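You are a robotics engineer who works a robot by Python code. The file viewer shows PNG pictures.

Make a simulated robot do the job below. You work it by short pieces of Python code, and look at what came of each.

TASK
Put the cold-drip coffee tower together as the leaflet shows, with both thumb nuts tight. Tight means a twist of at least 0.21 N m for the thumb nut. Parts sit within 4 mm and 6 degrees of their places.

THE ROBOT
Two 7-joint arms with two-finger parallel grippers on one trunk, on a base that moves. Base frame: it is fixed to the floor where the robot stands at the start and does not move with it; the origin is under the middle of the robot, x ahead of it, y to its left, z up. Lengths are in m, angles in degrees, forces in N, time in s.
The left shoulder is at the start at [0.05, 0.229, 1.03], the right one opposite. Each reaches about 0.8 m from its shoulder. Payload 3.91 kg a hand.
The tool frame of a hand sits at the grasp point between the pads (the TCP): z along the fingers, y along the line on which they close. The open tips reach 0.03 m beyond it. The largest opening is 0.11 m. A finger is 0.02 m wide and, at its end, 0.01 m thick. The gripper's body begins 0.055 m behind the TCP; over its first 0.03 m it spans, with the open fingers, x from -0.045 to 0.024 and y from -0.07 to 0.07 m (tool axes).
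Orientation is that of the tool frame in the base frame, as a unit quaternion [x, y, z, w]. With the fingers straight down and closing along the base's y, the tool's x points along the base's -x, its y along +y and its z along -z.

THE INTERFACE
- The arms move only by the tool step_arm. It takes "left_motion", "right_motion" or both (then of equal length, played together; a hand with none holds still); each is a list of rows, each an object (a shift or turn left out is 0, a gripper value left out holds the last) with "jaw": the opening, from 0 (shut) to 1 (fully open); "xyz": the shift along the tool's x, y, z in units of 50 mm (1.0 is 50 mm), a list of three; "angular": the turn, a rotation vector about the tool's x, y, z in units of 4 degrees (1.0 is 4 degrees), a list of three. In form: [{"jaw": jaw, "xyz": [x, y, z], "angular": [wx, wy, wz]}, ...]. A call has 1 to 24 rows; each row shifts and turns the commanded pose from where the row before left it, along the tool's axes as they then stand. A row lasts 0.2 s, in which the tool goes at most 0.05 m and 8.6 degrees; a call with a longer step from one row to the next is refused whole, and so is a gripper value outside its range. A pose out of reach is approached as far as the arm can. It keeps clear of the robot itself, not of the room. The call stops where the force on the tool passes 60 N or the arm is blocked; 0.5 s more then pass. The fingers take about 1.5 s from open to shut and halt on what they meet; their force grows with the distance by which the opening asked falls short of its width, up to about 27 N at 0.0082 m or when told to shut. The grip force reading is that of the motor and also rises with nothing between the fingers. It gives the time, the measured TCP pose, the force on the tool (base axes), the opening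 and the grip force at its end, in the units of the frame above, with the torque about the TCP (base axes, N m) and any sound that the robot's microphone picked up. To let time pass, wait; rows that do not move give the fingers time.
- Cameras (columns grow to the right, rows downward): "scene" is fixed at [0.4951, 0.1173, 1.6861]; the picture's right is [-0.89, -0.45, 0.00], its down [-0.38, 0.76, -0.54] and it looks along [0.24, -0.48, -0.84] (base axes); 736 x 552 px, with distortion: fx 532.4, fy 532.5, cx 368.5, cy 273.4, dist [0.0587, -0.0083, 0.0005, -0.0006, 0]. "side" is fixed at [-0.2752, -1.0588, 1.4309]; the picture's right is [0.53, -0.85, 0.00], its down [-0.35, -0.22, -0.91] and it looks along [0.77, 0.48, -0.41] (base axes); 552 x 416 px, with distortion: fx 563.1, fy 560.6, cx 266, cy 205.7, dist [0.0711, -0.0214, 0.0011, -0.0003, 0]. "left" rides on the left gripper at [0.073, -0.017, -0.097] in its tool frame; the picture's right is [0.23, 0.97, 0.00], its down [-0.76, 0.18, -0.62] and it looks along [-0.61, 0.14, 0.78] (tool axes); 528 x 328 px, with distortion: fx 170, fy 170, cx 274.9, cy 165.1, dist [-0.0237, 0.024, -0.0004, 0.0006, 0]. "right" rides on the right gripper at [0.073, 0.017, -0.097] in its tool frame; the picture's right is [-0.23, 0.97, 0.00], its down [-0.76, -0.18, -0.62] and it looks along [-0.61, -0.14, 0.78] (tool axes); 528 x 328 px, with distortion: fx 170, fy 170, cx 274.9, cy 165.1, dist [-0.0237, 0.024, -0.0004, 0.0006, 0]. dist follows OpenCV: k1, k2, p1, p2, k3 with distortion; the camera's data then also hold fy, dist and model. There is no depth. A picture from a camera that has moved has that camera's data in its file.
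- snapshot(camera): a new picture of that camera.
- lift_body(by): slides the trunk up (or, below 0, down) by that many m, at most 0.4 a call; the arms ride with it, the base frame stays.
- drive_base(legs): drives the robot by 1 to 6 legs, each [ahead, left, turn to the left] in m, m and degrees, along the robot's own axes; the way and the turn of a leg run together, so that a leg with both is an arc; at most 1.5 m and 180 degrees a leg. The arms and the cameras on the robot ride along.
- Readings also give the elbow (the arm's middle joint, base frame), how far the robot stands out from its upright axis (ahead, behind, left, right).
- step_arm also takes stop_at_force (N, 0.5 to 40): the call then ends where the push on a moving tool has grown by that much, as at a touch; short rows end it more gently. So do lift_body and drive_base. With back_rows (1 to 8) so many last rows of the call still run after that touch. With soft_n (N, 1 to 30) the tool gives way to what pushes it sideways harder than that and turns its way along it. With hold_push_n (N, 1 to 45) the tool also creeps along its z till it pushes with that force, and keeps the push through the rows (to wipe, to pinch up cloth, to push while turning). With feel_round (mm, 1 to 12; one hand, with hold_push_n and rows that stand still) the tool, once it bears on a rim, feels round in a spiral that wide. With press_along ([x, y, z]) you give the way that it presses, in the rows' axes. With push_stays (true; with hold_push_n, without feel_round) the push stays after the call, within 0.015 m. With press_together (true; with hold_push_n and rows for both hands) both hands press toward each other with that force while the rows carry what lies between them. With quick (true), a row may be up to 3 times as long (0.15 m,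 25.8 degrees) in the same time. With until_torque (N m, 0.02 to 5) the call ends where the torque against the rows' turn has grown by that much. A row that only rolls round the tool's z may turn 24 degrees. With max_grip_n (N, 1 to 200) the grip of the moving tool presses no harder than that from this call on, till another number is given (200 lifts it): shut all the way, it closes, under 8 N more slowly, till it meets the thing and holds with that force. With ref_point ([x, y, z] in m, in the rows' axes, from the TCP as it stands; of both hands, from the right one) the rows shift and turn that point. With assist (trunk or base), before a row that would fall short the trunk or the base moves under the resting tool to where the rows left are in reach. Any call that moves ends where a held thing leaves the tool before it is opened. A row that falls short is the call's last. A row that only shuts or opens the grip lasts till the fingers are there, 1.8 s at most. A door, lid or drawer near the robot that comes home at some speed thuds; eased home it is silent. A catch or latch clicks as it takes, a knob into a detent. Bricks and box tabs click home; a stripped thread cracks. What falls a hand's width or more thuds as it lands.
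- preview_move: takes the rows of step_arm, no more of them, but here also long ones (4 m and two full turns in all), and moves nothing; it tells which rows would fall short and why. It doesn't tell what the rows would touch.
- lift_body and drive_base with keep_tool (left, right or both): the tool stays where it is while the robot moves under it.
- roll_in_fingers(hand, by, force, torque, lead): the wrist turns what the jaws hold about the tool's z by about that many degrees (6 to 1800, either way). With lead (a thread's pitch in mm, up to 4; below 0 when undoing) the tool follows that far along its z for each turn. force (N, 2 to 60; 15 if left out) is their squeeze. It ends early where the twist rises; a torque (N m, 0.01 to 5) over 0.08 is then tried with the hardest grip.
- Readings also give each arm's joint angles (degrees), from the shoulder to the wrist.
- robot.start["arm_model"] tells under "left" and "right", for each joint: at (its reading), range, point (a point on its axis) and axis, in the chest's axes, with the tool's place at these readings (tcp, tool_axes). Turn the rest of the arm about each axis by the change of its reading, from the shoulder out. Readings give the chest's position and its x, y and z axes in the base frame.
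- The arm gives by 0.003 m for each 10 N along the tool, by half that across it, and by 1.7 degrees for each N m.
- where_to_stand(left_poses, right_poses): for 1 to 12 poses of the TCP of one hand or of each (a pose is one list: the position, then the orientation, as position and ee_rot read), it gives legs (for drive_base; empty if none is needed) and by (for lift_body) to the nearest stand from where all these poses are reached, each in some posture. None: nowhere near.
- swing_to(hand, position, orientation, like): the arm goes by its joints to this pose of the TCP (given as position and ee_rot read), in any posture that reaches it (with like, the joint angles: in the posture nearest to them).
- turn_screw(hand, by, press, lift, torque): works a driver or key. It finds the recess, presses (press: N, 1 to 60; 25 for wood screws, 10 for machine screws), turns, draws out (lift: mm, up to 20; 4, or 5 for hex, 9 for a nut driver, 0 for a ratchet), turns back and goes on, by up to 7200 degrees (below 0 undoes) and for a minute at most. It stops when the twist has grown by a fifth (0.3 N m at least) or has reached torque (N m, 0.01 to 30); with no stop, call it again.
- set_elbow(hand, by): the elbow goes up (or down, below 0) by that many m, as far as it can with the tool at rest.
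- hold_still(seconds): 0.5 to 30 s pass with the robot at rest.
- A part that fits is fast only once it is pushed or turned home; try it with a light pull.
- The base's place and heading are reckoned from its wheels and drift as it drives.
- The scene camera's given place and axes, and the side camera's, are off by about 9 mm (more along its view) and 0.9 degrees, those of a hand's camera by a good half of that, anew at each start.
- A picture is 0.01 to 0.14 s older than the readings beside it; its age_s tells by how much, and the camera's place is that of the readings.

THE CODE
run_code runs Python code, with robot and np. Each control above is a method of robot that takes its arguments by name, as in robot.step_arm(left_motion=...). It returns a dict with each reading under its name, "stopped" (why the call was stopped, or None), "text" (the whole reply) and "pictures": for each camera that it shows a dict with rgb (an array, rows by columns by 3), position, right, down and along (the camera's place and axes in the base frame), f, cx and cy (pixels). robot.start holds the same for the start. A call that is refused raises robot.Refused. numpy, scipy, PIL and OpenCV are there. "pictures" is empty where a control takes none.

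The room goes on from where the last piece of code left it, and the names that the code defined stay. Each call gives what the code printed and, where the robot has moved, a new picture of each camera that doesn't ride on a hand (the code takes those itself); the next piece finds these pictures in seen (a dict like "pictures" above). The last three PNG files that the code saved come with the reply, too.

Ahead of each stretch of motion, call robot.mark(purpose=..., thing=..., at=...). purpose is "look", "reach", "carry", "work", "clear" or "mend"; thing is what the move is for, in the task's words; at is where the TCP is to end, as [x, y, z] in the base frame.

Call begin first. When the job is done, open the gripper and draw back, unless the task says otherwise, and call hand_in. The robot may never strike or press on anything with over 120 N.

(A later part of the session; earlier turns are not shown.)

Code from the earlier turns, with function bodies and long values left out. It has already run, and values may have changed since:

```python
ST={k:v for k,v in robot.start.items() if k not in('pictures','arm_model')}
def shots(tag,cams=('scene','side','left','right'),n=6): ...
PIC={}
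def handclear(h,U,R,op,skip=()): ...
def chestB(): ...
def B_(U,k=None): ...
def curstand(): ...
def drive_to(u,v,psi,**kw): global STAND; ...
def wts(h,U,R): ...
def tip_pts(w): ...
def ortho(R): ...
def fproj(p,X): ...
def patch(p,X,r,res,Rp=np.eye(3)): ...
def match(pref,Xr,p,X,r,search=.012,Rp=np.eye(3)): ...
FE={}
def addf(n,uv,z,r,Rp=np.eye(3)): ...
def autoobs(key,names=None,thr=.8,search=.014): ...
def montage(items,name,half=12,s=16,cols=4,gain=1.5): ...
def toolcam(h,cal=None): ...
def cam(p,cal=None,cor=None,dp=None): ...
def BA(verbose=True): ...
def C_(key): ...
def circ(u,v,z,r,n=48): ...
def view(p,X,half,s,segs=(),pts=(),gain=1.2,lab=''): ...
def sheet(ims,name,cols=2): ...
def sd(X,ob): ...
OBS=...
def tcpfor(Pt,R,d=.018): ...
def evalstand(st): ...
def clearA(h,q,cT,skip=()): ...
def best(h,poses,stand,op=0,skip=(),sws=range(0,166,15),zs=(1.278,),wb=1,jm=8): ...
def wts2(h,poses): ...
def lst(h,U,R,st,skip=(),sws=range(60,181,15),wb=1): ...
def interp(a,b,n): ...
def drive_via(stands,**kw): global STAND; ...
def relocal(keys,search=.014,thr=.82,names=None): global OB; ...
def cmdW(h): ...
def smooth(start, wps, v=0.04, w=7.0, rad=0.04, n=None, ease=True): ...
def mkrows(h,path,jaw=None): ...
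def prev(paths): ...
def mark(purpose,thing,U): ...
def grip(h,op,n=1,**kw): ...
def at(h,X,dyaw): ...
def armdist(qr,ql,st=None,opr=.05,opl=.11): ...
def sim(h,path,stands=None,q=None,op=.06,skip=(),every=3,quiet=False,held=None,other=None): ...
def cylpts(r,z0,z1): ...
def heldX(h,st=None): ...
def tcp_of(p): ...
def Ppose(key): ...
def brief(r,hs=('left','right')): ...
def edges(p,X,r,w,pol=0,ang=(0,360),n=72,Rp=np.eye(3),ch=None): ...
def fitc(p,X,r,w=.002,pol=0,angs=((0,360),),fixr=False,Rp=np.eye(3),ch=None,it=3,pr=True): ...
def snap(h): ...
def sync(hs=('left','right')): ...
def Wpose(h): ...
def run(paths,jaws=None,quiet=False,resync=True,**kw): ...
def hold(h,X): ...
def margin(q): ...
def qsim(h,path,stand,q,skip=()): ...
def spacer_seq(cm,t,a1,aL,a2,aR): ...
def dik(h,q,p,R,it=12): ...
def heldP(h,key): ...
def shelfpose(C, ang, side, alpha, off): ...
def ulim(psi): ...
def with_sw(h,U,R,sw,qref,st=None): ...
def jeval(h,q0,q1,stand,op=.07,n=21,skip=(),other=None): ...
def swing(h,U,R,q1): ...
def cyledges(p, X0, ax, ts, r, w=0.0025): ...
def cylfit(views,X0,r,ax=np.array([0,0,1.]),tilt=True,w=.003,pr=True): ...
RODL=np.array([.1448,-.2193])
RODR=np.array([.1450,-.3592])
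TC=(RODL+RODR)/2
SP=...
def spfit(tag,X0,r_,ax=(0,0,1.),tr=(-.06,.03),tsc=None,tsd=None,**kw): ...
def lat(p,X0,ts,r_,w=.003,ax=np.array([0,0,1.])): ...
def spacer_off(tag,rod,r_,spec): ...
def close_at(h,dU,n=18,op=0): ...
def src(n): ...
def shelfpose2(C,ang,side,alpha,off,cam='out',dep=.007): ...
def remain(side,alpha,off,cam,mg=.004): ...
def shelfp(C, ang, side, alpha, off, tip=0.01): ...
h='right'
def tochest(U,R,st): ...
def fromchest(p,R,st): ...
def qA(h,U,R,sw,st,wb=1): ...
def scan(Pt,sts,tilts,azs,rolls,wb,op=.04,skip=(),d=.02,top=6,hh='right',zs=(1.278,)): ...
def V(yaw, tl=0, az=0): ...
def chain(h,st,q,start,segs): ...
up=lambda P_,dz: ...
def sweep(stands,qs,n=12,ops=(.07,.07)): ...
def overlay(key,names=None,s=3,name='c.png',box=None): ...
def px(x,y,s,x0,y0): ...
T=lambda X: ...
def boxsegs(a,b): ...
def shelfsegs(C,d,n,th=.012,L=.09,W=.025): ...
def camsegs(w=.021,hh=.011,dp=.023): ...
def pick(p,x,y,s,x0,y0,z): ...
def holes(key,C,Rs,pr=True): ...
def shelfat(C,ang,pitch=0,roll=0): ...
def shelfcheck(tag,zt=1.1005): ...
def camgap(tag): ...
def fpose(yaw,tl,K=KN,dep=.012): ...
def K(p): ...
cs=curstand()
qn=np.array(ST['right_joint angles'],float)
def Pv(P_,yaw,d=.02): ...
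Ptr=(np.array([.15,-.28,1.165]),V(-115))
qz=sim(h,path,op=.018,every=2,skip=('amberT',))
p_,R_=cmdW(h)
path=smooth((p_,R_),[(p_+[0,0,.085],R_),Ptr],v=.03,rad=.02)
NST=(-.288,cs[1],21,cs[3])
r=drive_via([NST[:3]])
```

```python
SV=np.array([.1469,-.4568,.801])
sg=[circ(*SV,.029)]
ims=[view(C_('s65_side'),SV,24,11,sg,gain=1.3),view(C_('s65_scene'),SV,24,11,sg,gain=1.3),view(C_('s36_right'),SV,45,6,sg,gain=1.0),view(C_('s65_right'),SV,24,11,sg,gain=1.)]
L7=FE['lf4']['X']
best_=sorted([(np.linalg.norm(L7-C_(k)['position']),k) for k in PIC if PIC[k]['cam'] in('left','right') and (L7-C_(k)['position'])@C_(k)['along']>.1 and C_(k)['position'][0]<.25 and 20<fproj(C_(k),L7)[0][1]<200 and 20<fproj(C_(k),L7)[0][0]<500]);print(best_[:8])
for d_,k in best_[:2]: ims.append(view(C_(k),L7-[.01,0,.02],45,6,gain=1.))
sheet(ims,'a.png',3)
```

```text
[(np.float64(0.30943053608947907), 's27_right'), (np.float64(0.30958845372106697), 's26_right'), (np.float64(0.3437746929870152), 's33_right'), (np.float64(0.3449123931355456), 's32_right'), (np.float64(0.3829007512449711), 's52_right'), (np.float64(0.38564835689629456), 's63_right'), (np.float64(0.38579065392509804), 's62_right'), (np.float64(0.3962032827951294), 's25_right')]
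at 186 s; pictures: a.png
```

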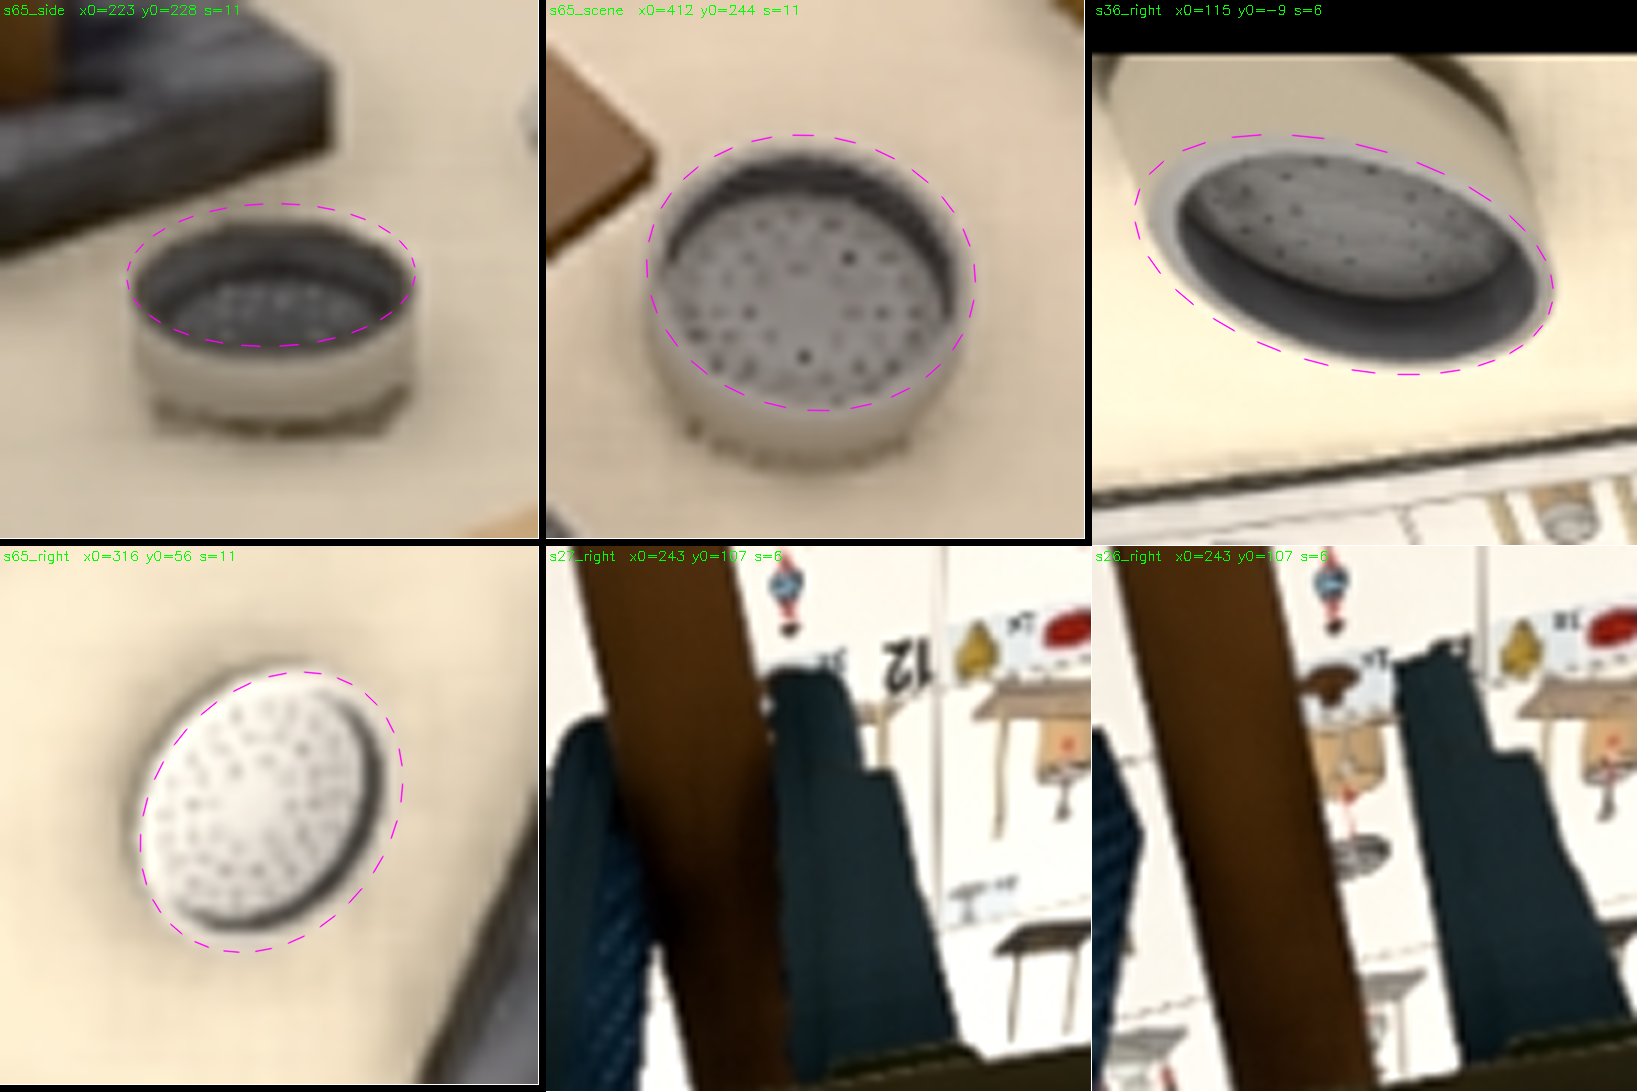

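```python
SV=np.array([.1469,-.4568,.799]);Rv=V(-128)
Ps=(np.array([*SV[:2],.7875+.03]),Rv)
path=smooth(cmdW(h),[(Ps[0]+[0,-.02,.17],Rv),up(Ps,.04)],v=.045,rad=.06)
sim(h,path,op=.074,skip=('sieve',),every=3);print(handclear(h,*Ps,.074,('sieve','table')))
r=run({h:path})
shots('s66',('right','scene','side'),n=8);p=C_('s66_right')
for z in(.798,.799,.80): a=fitc(p,[*SV[:2],z],.0255,w=.002,angs=((-60,160),))
sheet([view(p,SV,70,6,[circ(*SV,.0285),circ(*SV[:2],.785,.0285),circ(*SV,.0255)],gain=1.)],'a.png',1)
```

```text
2 [ 0.149 -0.558  1.084] [ 107   61 -111  123   94  -80   46] sw 100 err 0.0 (0.196, 'self') (0.14, 'rodR')  0.338
   5 [ 0.147 -0.482  0.985] [  94   43 -115  113   84  -68   41] sw 106 err 0.0 (0.08, 'rodR') (0.068, 'shT')  0.338
   8 [ 0.147 -0.459  0.872] [  81   33 -119   99   75  -58   42] sw 108 err 0.0 (0.055, 'rodR') (0.029, 'shT')  0.338
   9 [ 0.147 -0.457  0.858] [  79   32 -120   96   74  -57   41] sw 109 err 0.0 (0.049, 'shT') (0.027, 'shT')  0.338
  worst arm (0.049, 'shT') hand (0.027, 'shT') held (9, '') arms 0.338 err 0.0 end [  79   32 -120   96   74  -57   41] sw 109
[(0.029, 'base'), (0.034, 'shT'), (0.041, 'rodR')]
right at [ 0.1463 -0.4567  0.8568] track err mm [-0.6  0.1 -0.7] deg [-0.01 -0.09 -0.21]
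t 188.1 stopped: None
  right F [0.3 0.7 0.4] M [ 0.   -0.01  0.  ] w 0.0744 g 0.0 q [  78   32 -118   96   73  -57   42] sw 107
   fit s66 right [ 0.1455 -0.456   0.798 ] r 0.0255 mad mm 0.07 44
   fit s66 right [ 0.1451 -0.4563  0.799 ] r 0.0253 mad mm 0.07 44
   fit s66 right [ 0.1447 -0.4566  0.8   ] r 0.0252 mad mm 0.07 44
at 188 s; pictures: scene, side, a.png
```

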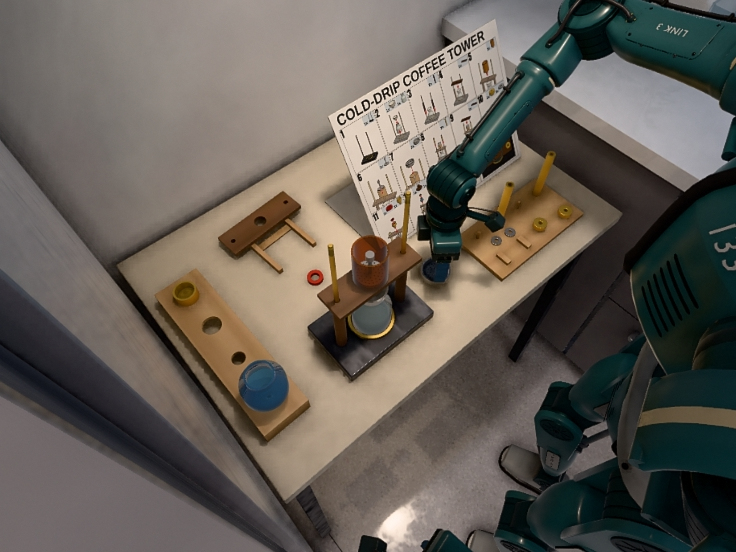

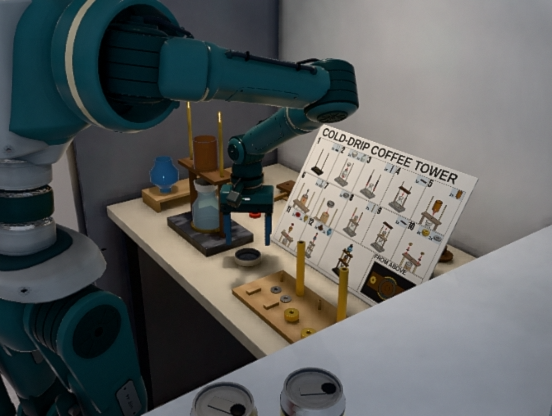

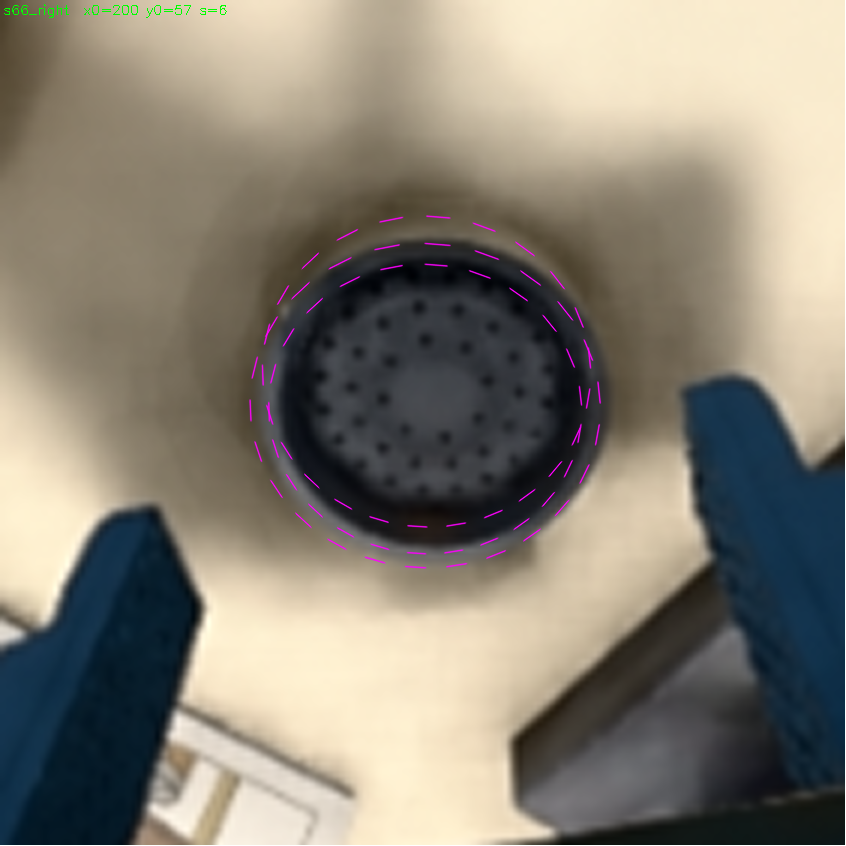

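```python
SV=np.array([.1452,-.4562,.7987]);Ps=(np.array([*SV[:2],.8168]),Rv)
r=run({h:smooth(cmdW(h),[up(Ps,.02),Ps],v=.014,rad=.008)})
shots('s67',('right',),n=6);p=C_('s67_right');U,R=Wpose(h)
a=fitc(p,SV,.0254,w=.002,angs=((-60,160),));e=R.T@(a[0]-U);print(e)
if abs(e[0])<.003 and abs(e[1])<.0025: close_at(h,np.zeros(3),n=22)
shots('s68',('right','side'),n=6);p=C_('s68_right');a=fitc(p,a[0],.0254,w=.002,angs=((-60,160),))
sheet([view(p,SV,70,6,[circ(*a[0],.0285),circ(*SV[:2],.785,.0285),circ(*a[0],a[1])],gain=1.3),view(C_('s68_side'),SV,30,14,gain=1.3)],'a.png',2)
```

```text
right at [ 0.1454 -0.4564  0.8179] track err mm [ 0.2 -0.2  1.1] deg [-0.02 -0.19  0.17]
t 189.4 stopped: None
  right F [-0.3  1.  -0.5] M [-0.02  0.03  0.03] w 0.0744 g 0.1 q [  74   29 -120   90   72  -53   41] sw 109
   fit s67 right [ 0.1462 -0.4555  0.7987] r 0.0254 mad mm 0.09 44
[-0.0012  0.      0.0192]
t 190.4 stopped: None
  right F [-0.3 -0.   0. ] M [0.03 0.   0.01] w 0.0572 g 20.8 q [  73   29 -120   90   72  -53   41] sw 109
   fit s68 right [ 0.1461 -0.4555  0.7987] r 0.0255 mad mm 0.15 44
at 190 s; pictures: scene, side, a.png
```

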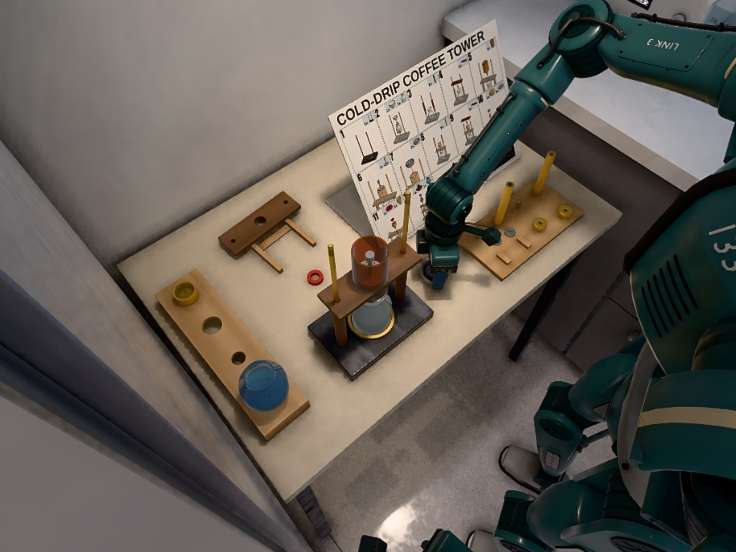

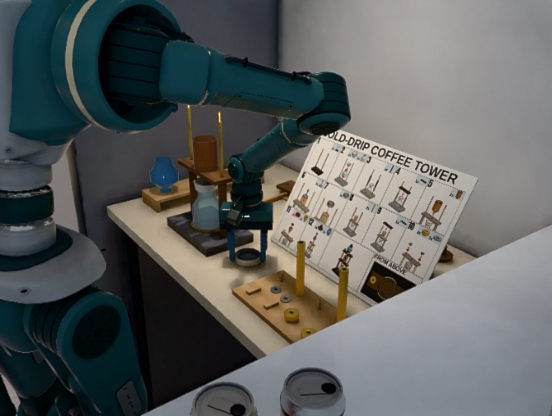

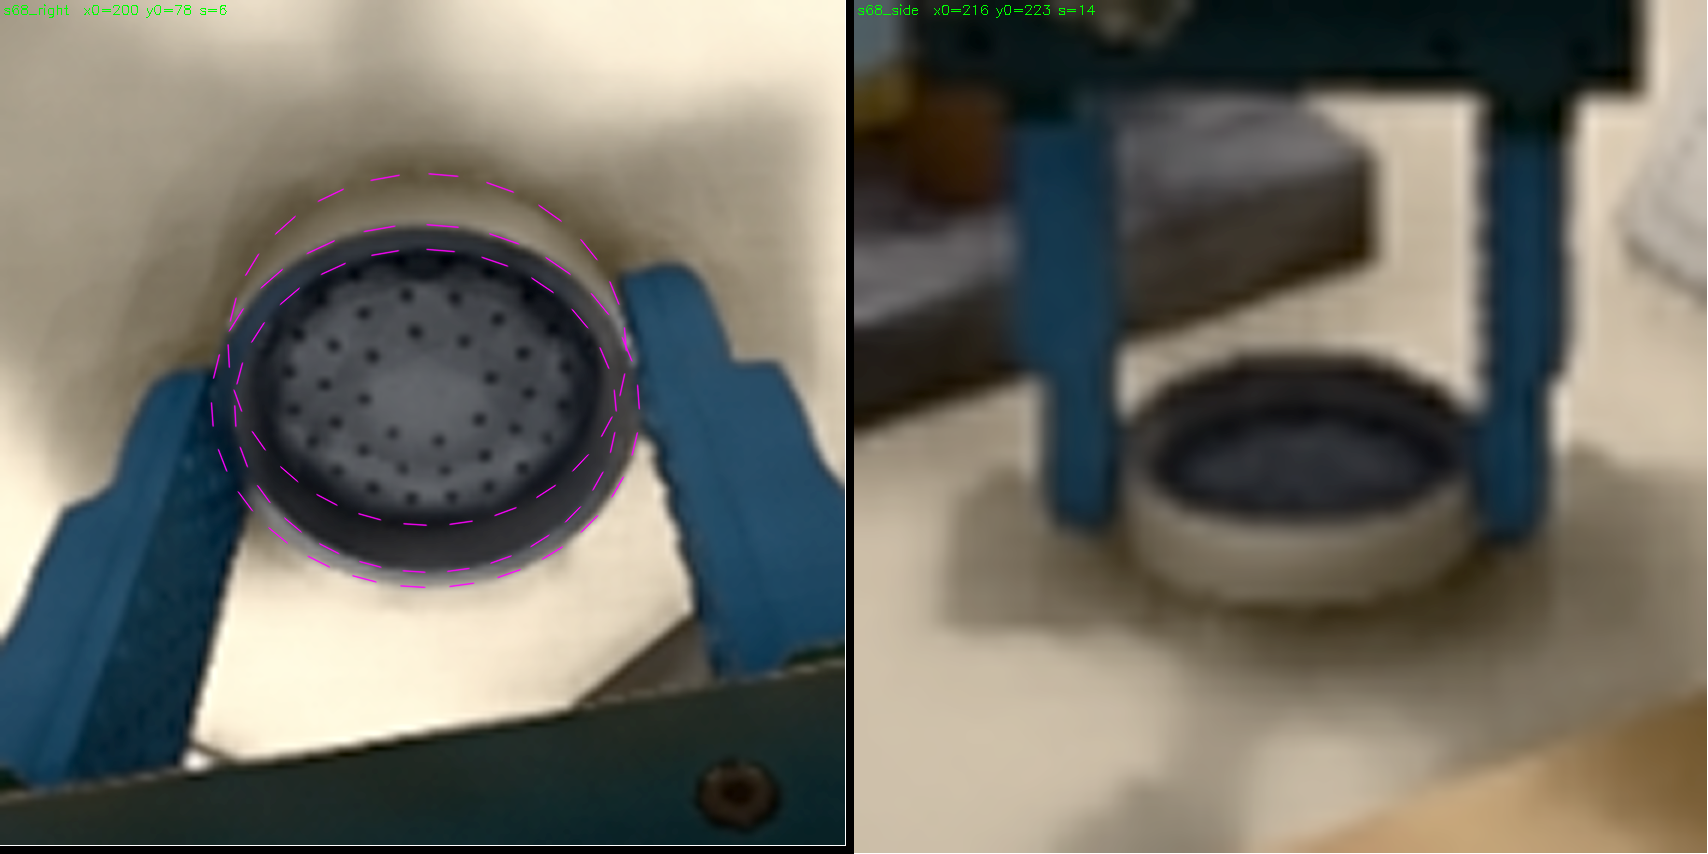

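```python
hold(h,a[0]);p_,R_=cmdW(h);SVP=cylpts(.0285,-.019,0)
AT=np.array([.1448,-.2884])
Pm=at(h,[*AT,1.052],0)
path=smooth((p_,R_),[(p_+[0,0,.10],R_),at(h,[.165,-.445,1.10],0),at(h,[.175,-.36,1.155],0),at(h,[.15,-.293,1.125],0),Pm],v=.036,rad=.03)
sim(h,path,op=.057,held=SVP,skip=('sieve',),every=2)
```

```text
held [-0.0011  0.      0.0192]
   1 [ 0.145 -0.456  0.872] [  80   32 -119   99   74  -58   42] sw 107 err 0.0 (0.051, 'rodR') (0.027, 'shT') (0.058, 'spR') 0.338
   3 [ 0.148 -0.455  0.941] [  88   36 -116  106   80  -65   42] sw 106 err 0.0 (0.053, 'rodR') (0.044, 'shT') (0.053, 'shT') 0.338
   5 [ 0.154 -0.452  1.01 ] [  95   38 -112  109   88  -71   40] sw 105 err 0.0 (0.058, 'rodR') (0.042, 'rodR') (0.05, 'shT') 0.338
   7 [ 0.161 -0.448  1.079] [ 102   39 -107  109   96  -78   38] sw 103 err 0.0 (0.1, 'rodR') (0.05, 'rodR') (0.057, 'rodR') 0.338
   9 [ 0.167 -0.419  1.137] [ 107   34 -103  103  103  -84   36] sw 103 err 0.0 (0.202, 'self') (0.025, 'rodR') (0.031, 'rodR') 0.338
   11 [ 0.172 -0.359  1.169] [ 108   23 -100   91  107  -87   36] sw 104 err 0.0 (0.177, 'self') (0.04, 'rodR') (0.031, 'rodR') 0.338
   13 [ 0.151 -0.299  1.142] [ 105   12 -101   84  105  -84   39] sw 105 err 0.0 (0.156, 'self') (0.039, 'rodR') (0.03, 'rodR') 0.338
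   15 [ 0.145 -0.29   1.083] [ 100   10 -104   83  101  -79   41] sw 106 err 0.0 (0.155, 'self') (0.032, 'amberT') (0.024, 'amberT') 0.326
   16 [ 0.144 -0.289  1.071] [  99    9 -105   83  100  -78   41] sw 106 err 0.0 (0.082, 'rodR') (0.02, 'amberT') (0.012, 'amberT') 0.321
  worst arm (0.042, 'shT') hand (0.02, 'amberT') held (0.012, 'amberT') arms 0.321 err 0.0 end [  99    9 -105   83  100  -78   41] sw 106
at 190 s; pictures: none, as the robot has not moved
```

```python
mark('carry','sieve onto the chamber',at(h,[*AT,1.035],0)[0])
r=run({h:path});OBS.pop('sieve')
shots('s69',('right','scene','side'),n=8);X,Rr=heldX(h);print(X,Rr[:,2])
sg=[circ(*X,.0285),circ(*AT,1.0215,.0285),circ(*AT,.9525,.0285)]
sheet([view(C_('s69_right'),X-[0,0,.03],60,7,sg,gain=1.3),view(C_('s69_side'),[*TC,1.03],30,14,sg,gain=1.3),view(C_('s69_scene'),[*TC,1.02],30,14,sg,gain=1.3)],'a.png',2)
```

```text
right at [ 0.1458 -0.2891  1.0705] track err mm [ 1.7  0.1 -0.7] deg [-0.09  0.03  0.18]
t 194.2 stopped: None
  right F [-0.2  1.  -1. ] M [ 0.04 -0.    0.  ] w 0.0571 g 20.6 q [  98   10 -104   83  100  -78   40] sw 105
[ 0.1465 -0.2883  1.0513] [0.0006 0.0016 1.    ]
at 194 s; pictures: scene, side, a.png
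```

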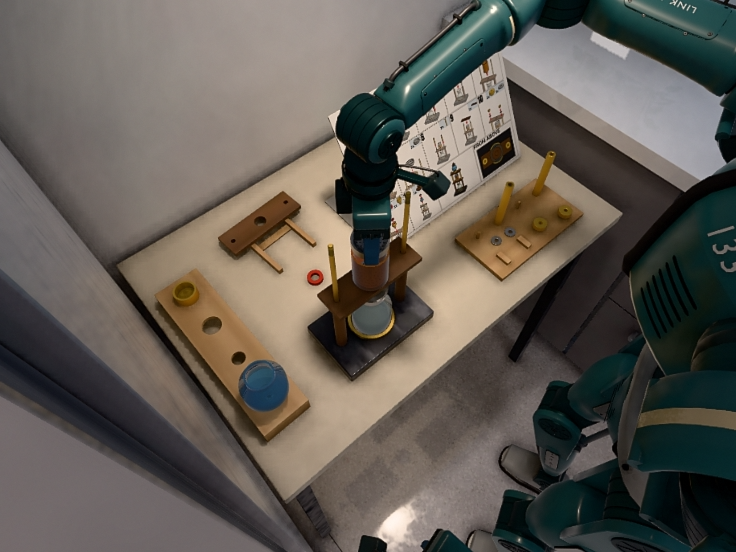

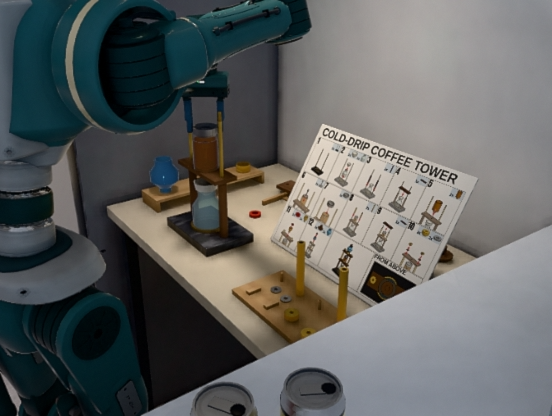

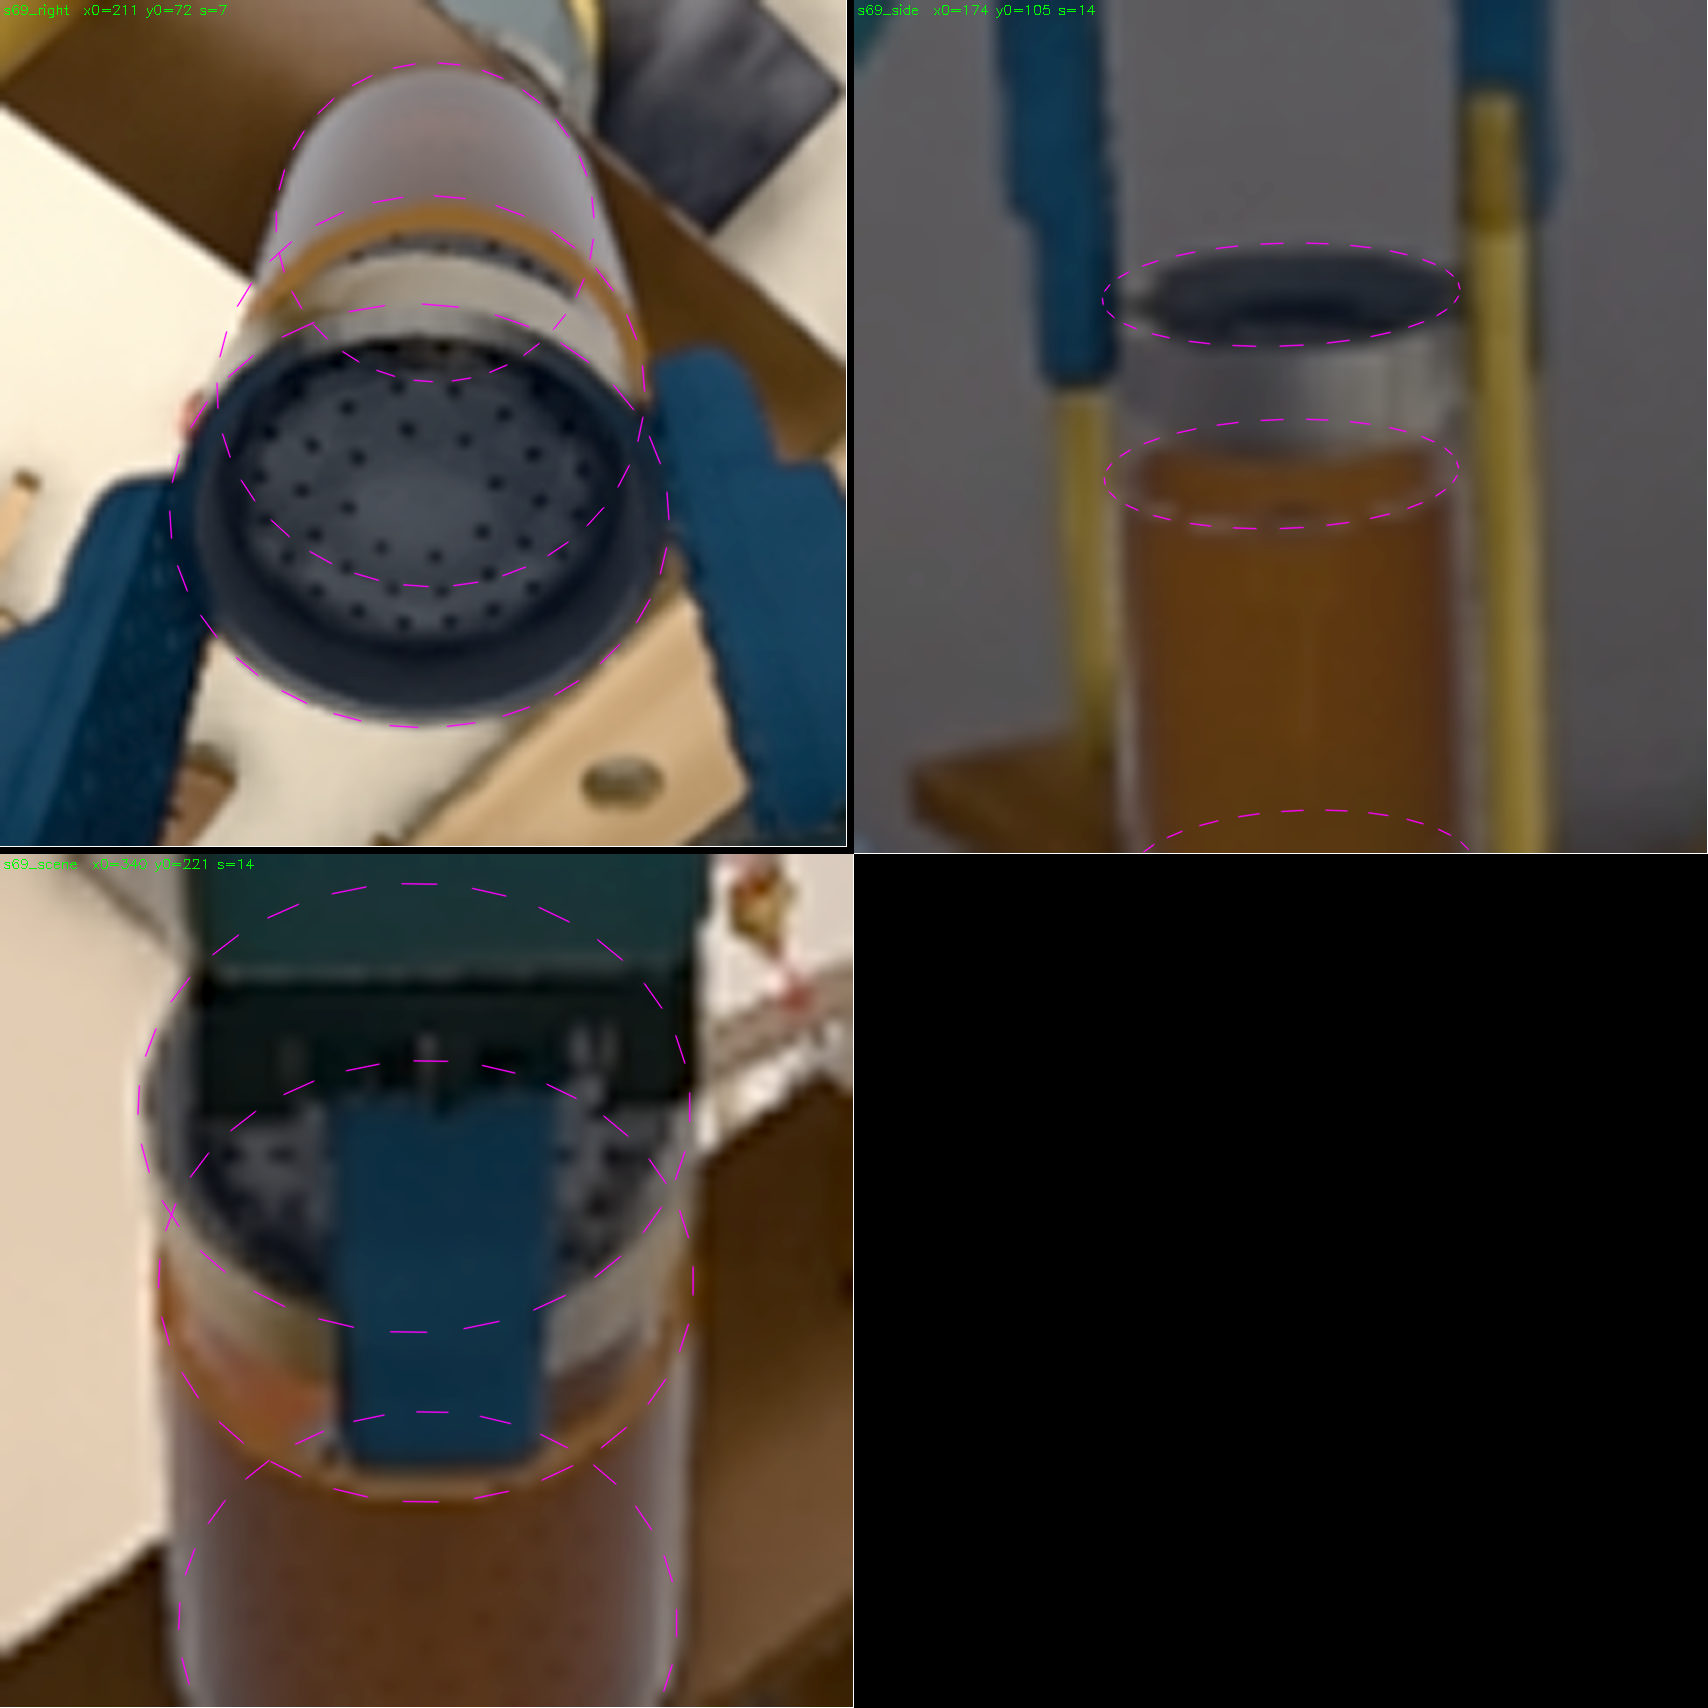

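```python
p_,R_=cmdW(h);d=np.array([-.0015,.0006,0])
r=run({h:[(p_+d+[0,0,-.0035*i],R_) for i in range(1,7)]},stop_at_force=3)
shots('s70',('right','scene','side'),n=8);X,Rr=heldX(h);print(X,Rr[:,2])
sheet([view(C_('s70_right'),X-[0,0,.03],60,7,gain=1.3),view(C_('s70_side'),[*TC,1.03],30,14,gain=1.3),view(C_('s70_scene'),[*TC,1.02],30,14,gain=1.3)],'a.png',2)
```

```text
right at [ 0.1436 -0.2887  1.0564] track err mm [-0.6 -0.2  7. ] deg [ 0.13 -0.05 -0.05]
t 196.1 stopped: stopped in row 6 (right hand): the force on the tool changed by as much as was asked; the commanded pose now lies on the row's line, as far along as the tool got
  right F [0.3 0.5 0. ] M [ 0.01 -0.01  0.  ] w 0.0571 g 20.8 q [  97    9 -106   83   99  -76   41] sw 106
  > stopped in row 6 (right hand): the force on the tool changed by as much as was asked; the commanded pose now lies on the row's line, as far along as the tool got
[ 0.1444 -0.2879  1.0373] [-0.0003 -0.0008  1.    ]
at 196 s; pictures: scene, side, a.png
```

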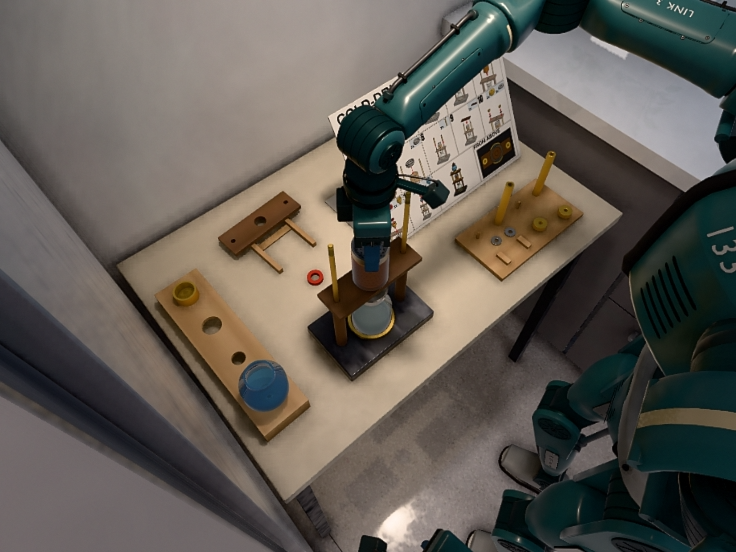

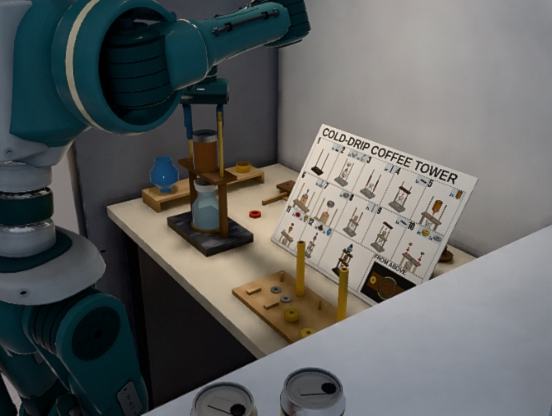

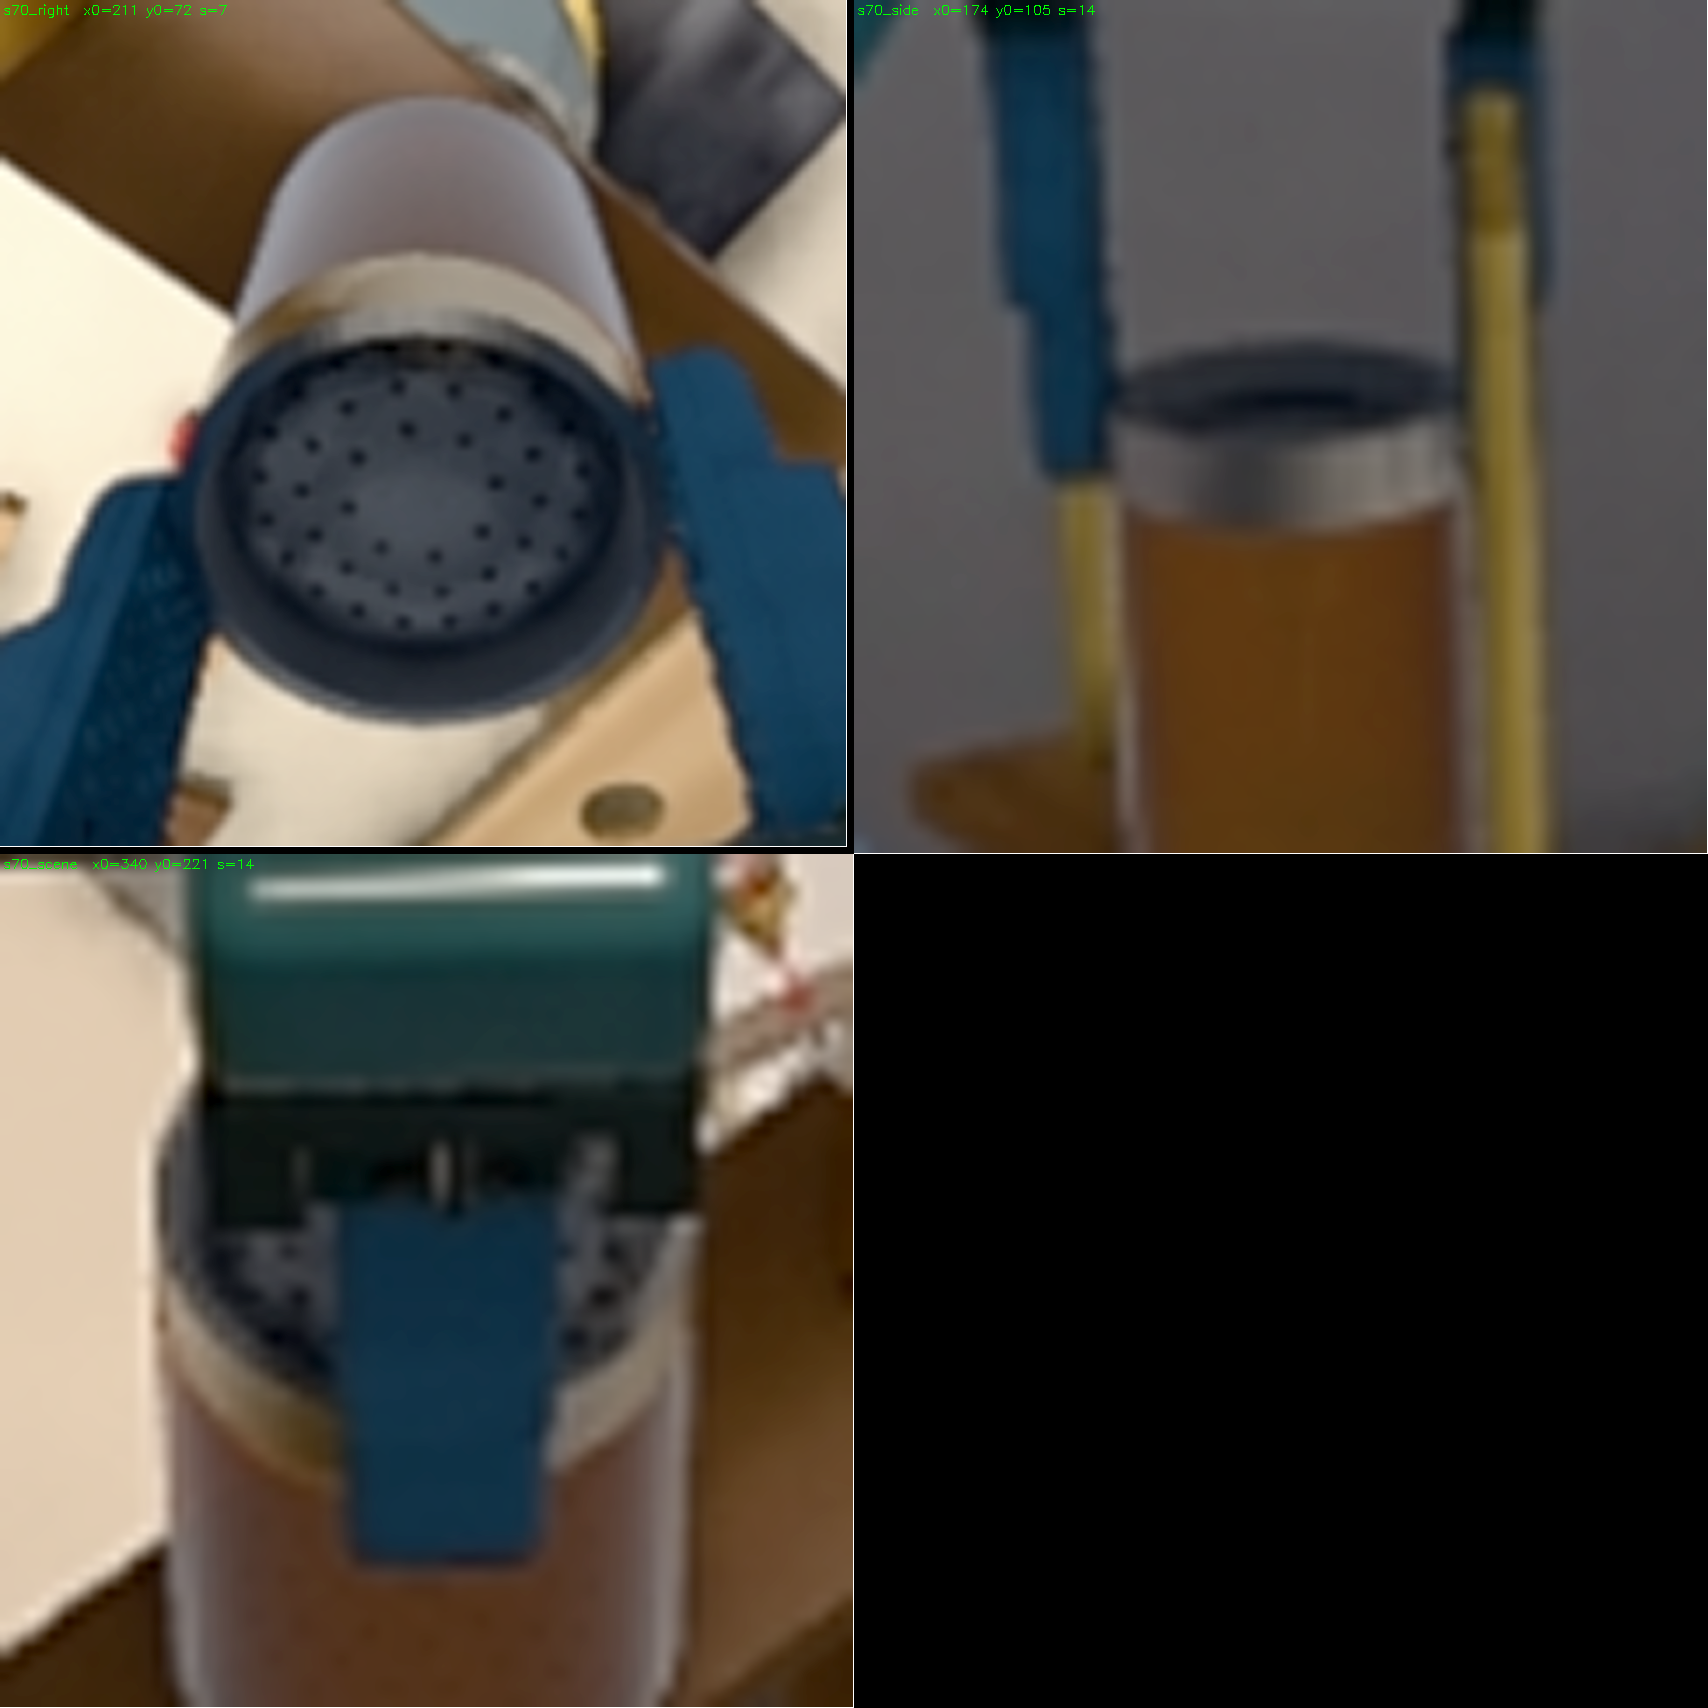

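```python
OBS['amberT']=('c',*TC,.0287,.95,1.0365)
Y1=np.array([*SP['ye1'][:2],.9072]);Ry1=V(-128)
Pg=(Y1+[0,0,-.006],Ry1)
p_,R_=cmdW(h)
path=smooth((p_,R_),[(p_+[0,0,.085],R_),(np.array([.15,-.36,1.175]),R_),(np.array([.151,-.50,1.13]),Ry1),up(Pg,.14),up(Pg,.06)],v=.045,rad=.035)
sim(h,path,op=.07,quiet=True,skip=('ye1',))
mark('clear','sieve',p_+[0,0,.09])
grip(h,.070)
mark('reach','brass spacer (first)',Pg[0])
r=run({h:path},{h:[None,None,None,.06,.05,.042,.036]})
shots('s71',('right','scene','side'),n=8);p=C_('s71_right')
a=fitc(p,Y1,.0078,w=.002,angs=((-40,140),))
print(lat(p,Y1-[0,0,.05],np.linspace(-.05,.03,9),.0078))
sheet([view(p,Y1-[0,0,.03],50,8,[circ(*Y1,.0078),circ(*Y1[:2],.79,.0078)],gain=1.2),view(C_('s71_side'),[*TC,1.0],40,10,gain=1.3)],'a.png',2)
```

```text
worst arm (0.153, 'self') hand (0.015, 'amberT') held (9, '') arms 0.323 err 0.0 end [  93   72 -120  121   76  -66   21] sw 106
t 196.6 stopped: None
  right F [ 0.9  0.4 -0.3] M [0.04 0.01 0.01] w 0.0701 g 0.1 q [  97    9 -106   83   99  -76   41] sw 106
right at [ 0.15   -0.6391  0.9603] track err mm [-0.8 -0.3 -0.9] deg [-0.04  0.36 -0.15]
t 199.8 stopped: None
  right F [-0.1 -0.1  0.3] M [-0.01  0.01 -0.02] w 0.0363 g 0.0 q [  92   72 -119  121   76  -66   21] sw 105
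   fit s71 right [ 0.1505 -0.6374  0.9072] r 0.0077 mad mm 0.05 36
{'n': array([ 0.5992, -0.8006]), 'a': np.float64(-0.0012493053858005708), 'b': np.float64(-0.005790298325248311), 'med': -0.0011614971775053642, 'r': 0.007778960443681286, 'k': 9, 'sd': 8.562344420940619e-05}
at 200 s; pictures: scene, side, a.png
```

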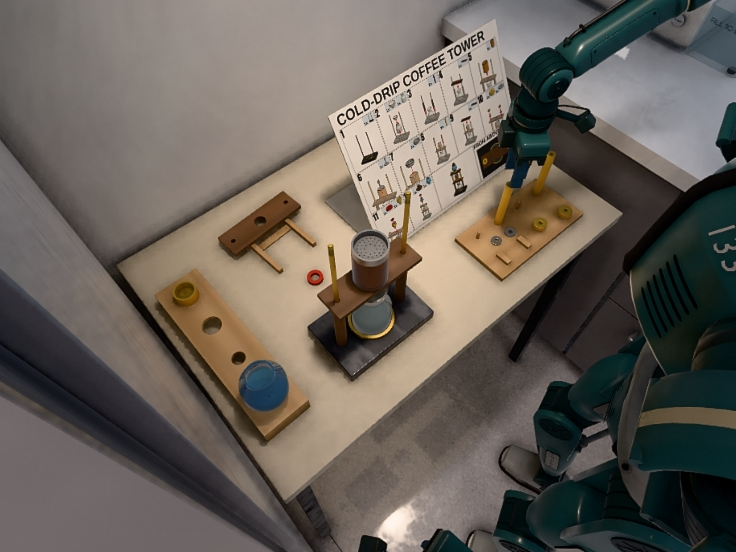

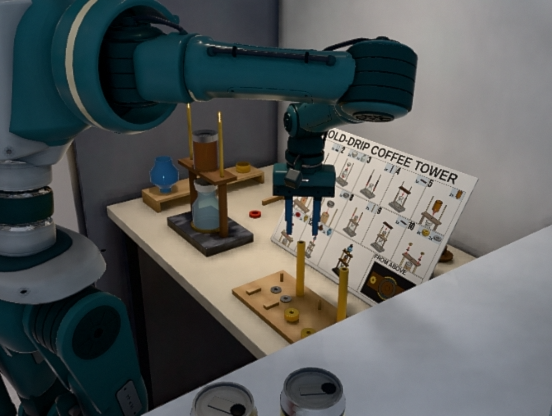

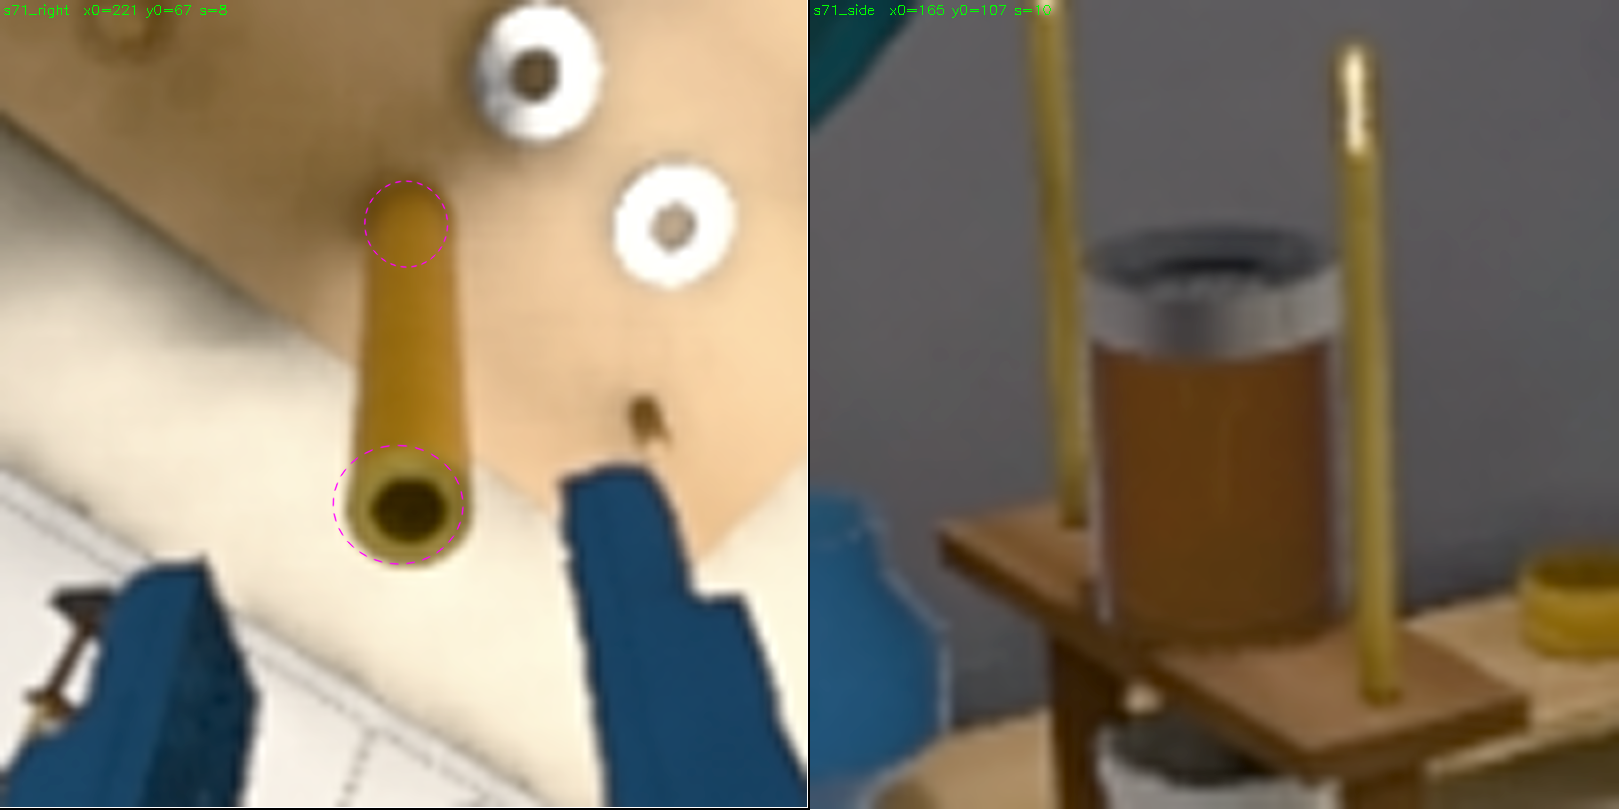

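```python
Y1=a[0].copy();Pg=(Y1+[0,0,-.006],Ry1)
r=run({h:smooth(cmdW(h),[up(Pg,.035),Pg],v=.02,rad=.012)})
def sp_center(tag,Y):
    shots(tag,('right','scene','side'),n=6);p=C_(tag+'_right');U,R=Wpose(h)
    a=fitc(p,Y,.0046,w=.0016);e=R.T@(a[0]-U);print('top in tool',e.round(4));return a[0],e
Yt,e=sp_center('s72',Y1)
sheet([view(C_('s72_right'),Y1-[0,0,.03],60,7,[circ(*Yt,.0078),circ(*Yt[:2],.79,.0078)],gain=1.2)],'a.png',1)
```

```text
right at [ 0.1511 -0.638   0.8998] track err mm [ 0.6 -0.6 -1.4] deg [-0.1   0.31 -0.15]
t 201.3 stopped: None
  right F [ 1.  -0.5  0. ] M [ 0.01 -0.01 -0.01] w 0.0363 g 0.2 q [  83   67 -121  114   71  -58   23] sw 110
   fit s72 right [ 0.1499 -0.6387  0.9072] r 0.0044 mad mm 0.04 72
top in tool [ 0.0014  0.0006 -0.0074]
at 201 s; pictures: scene, side, a.png
```

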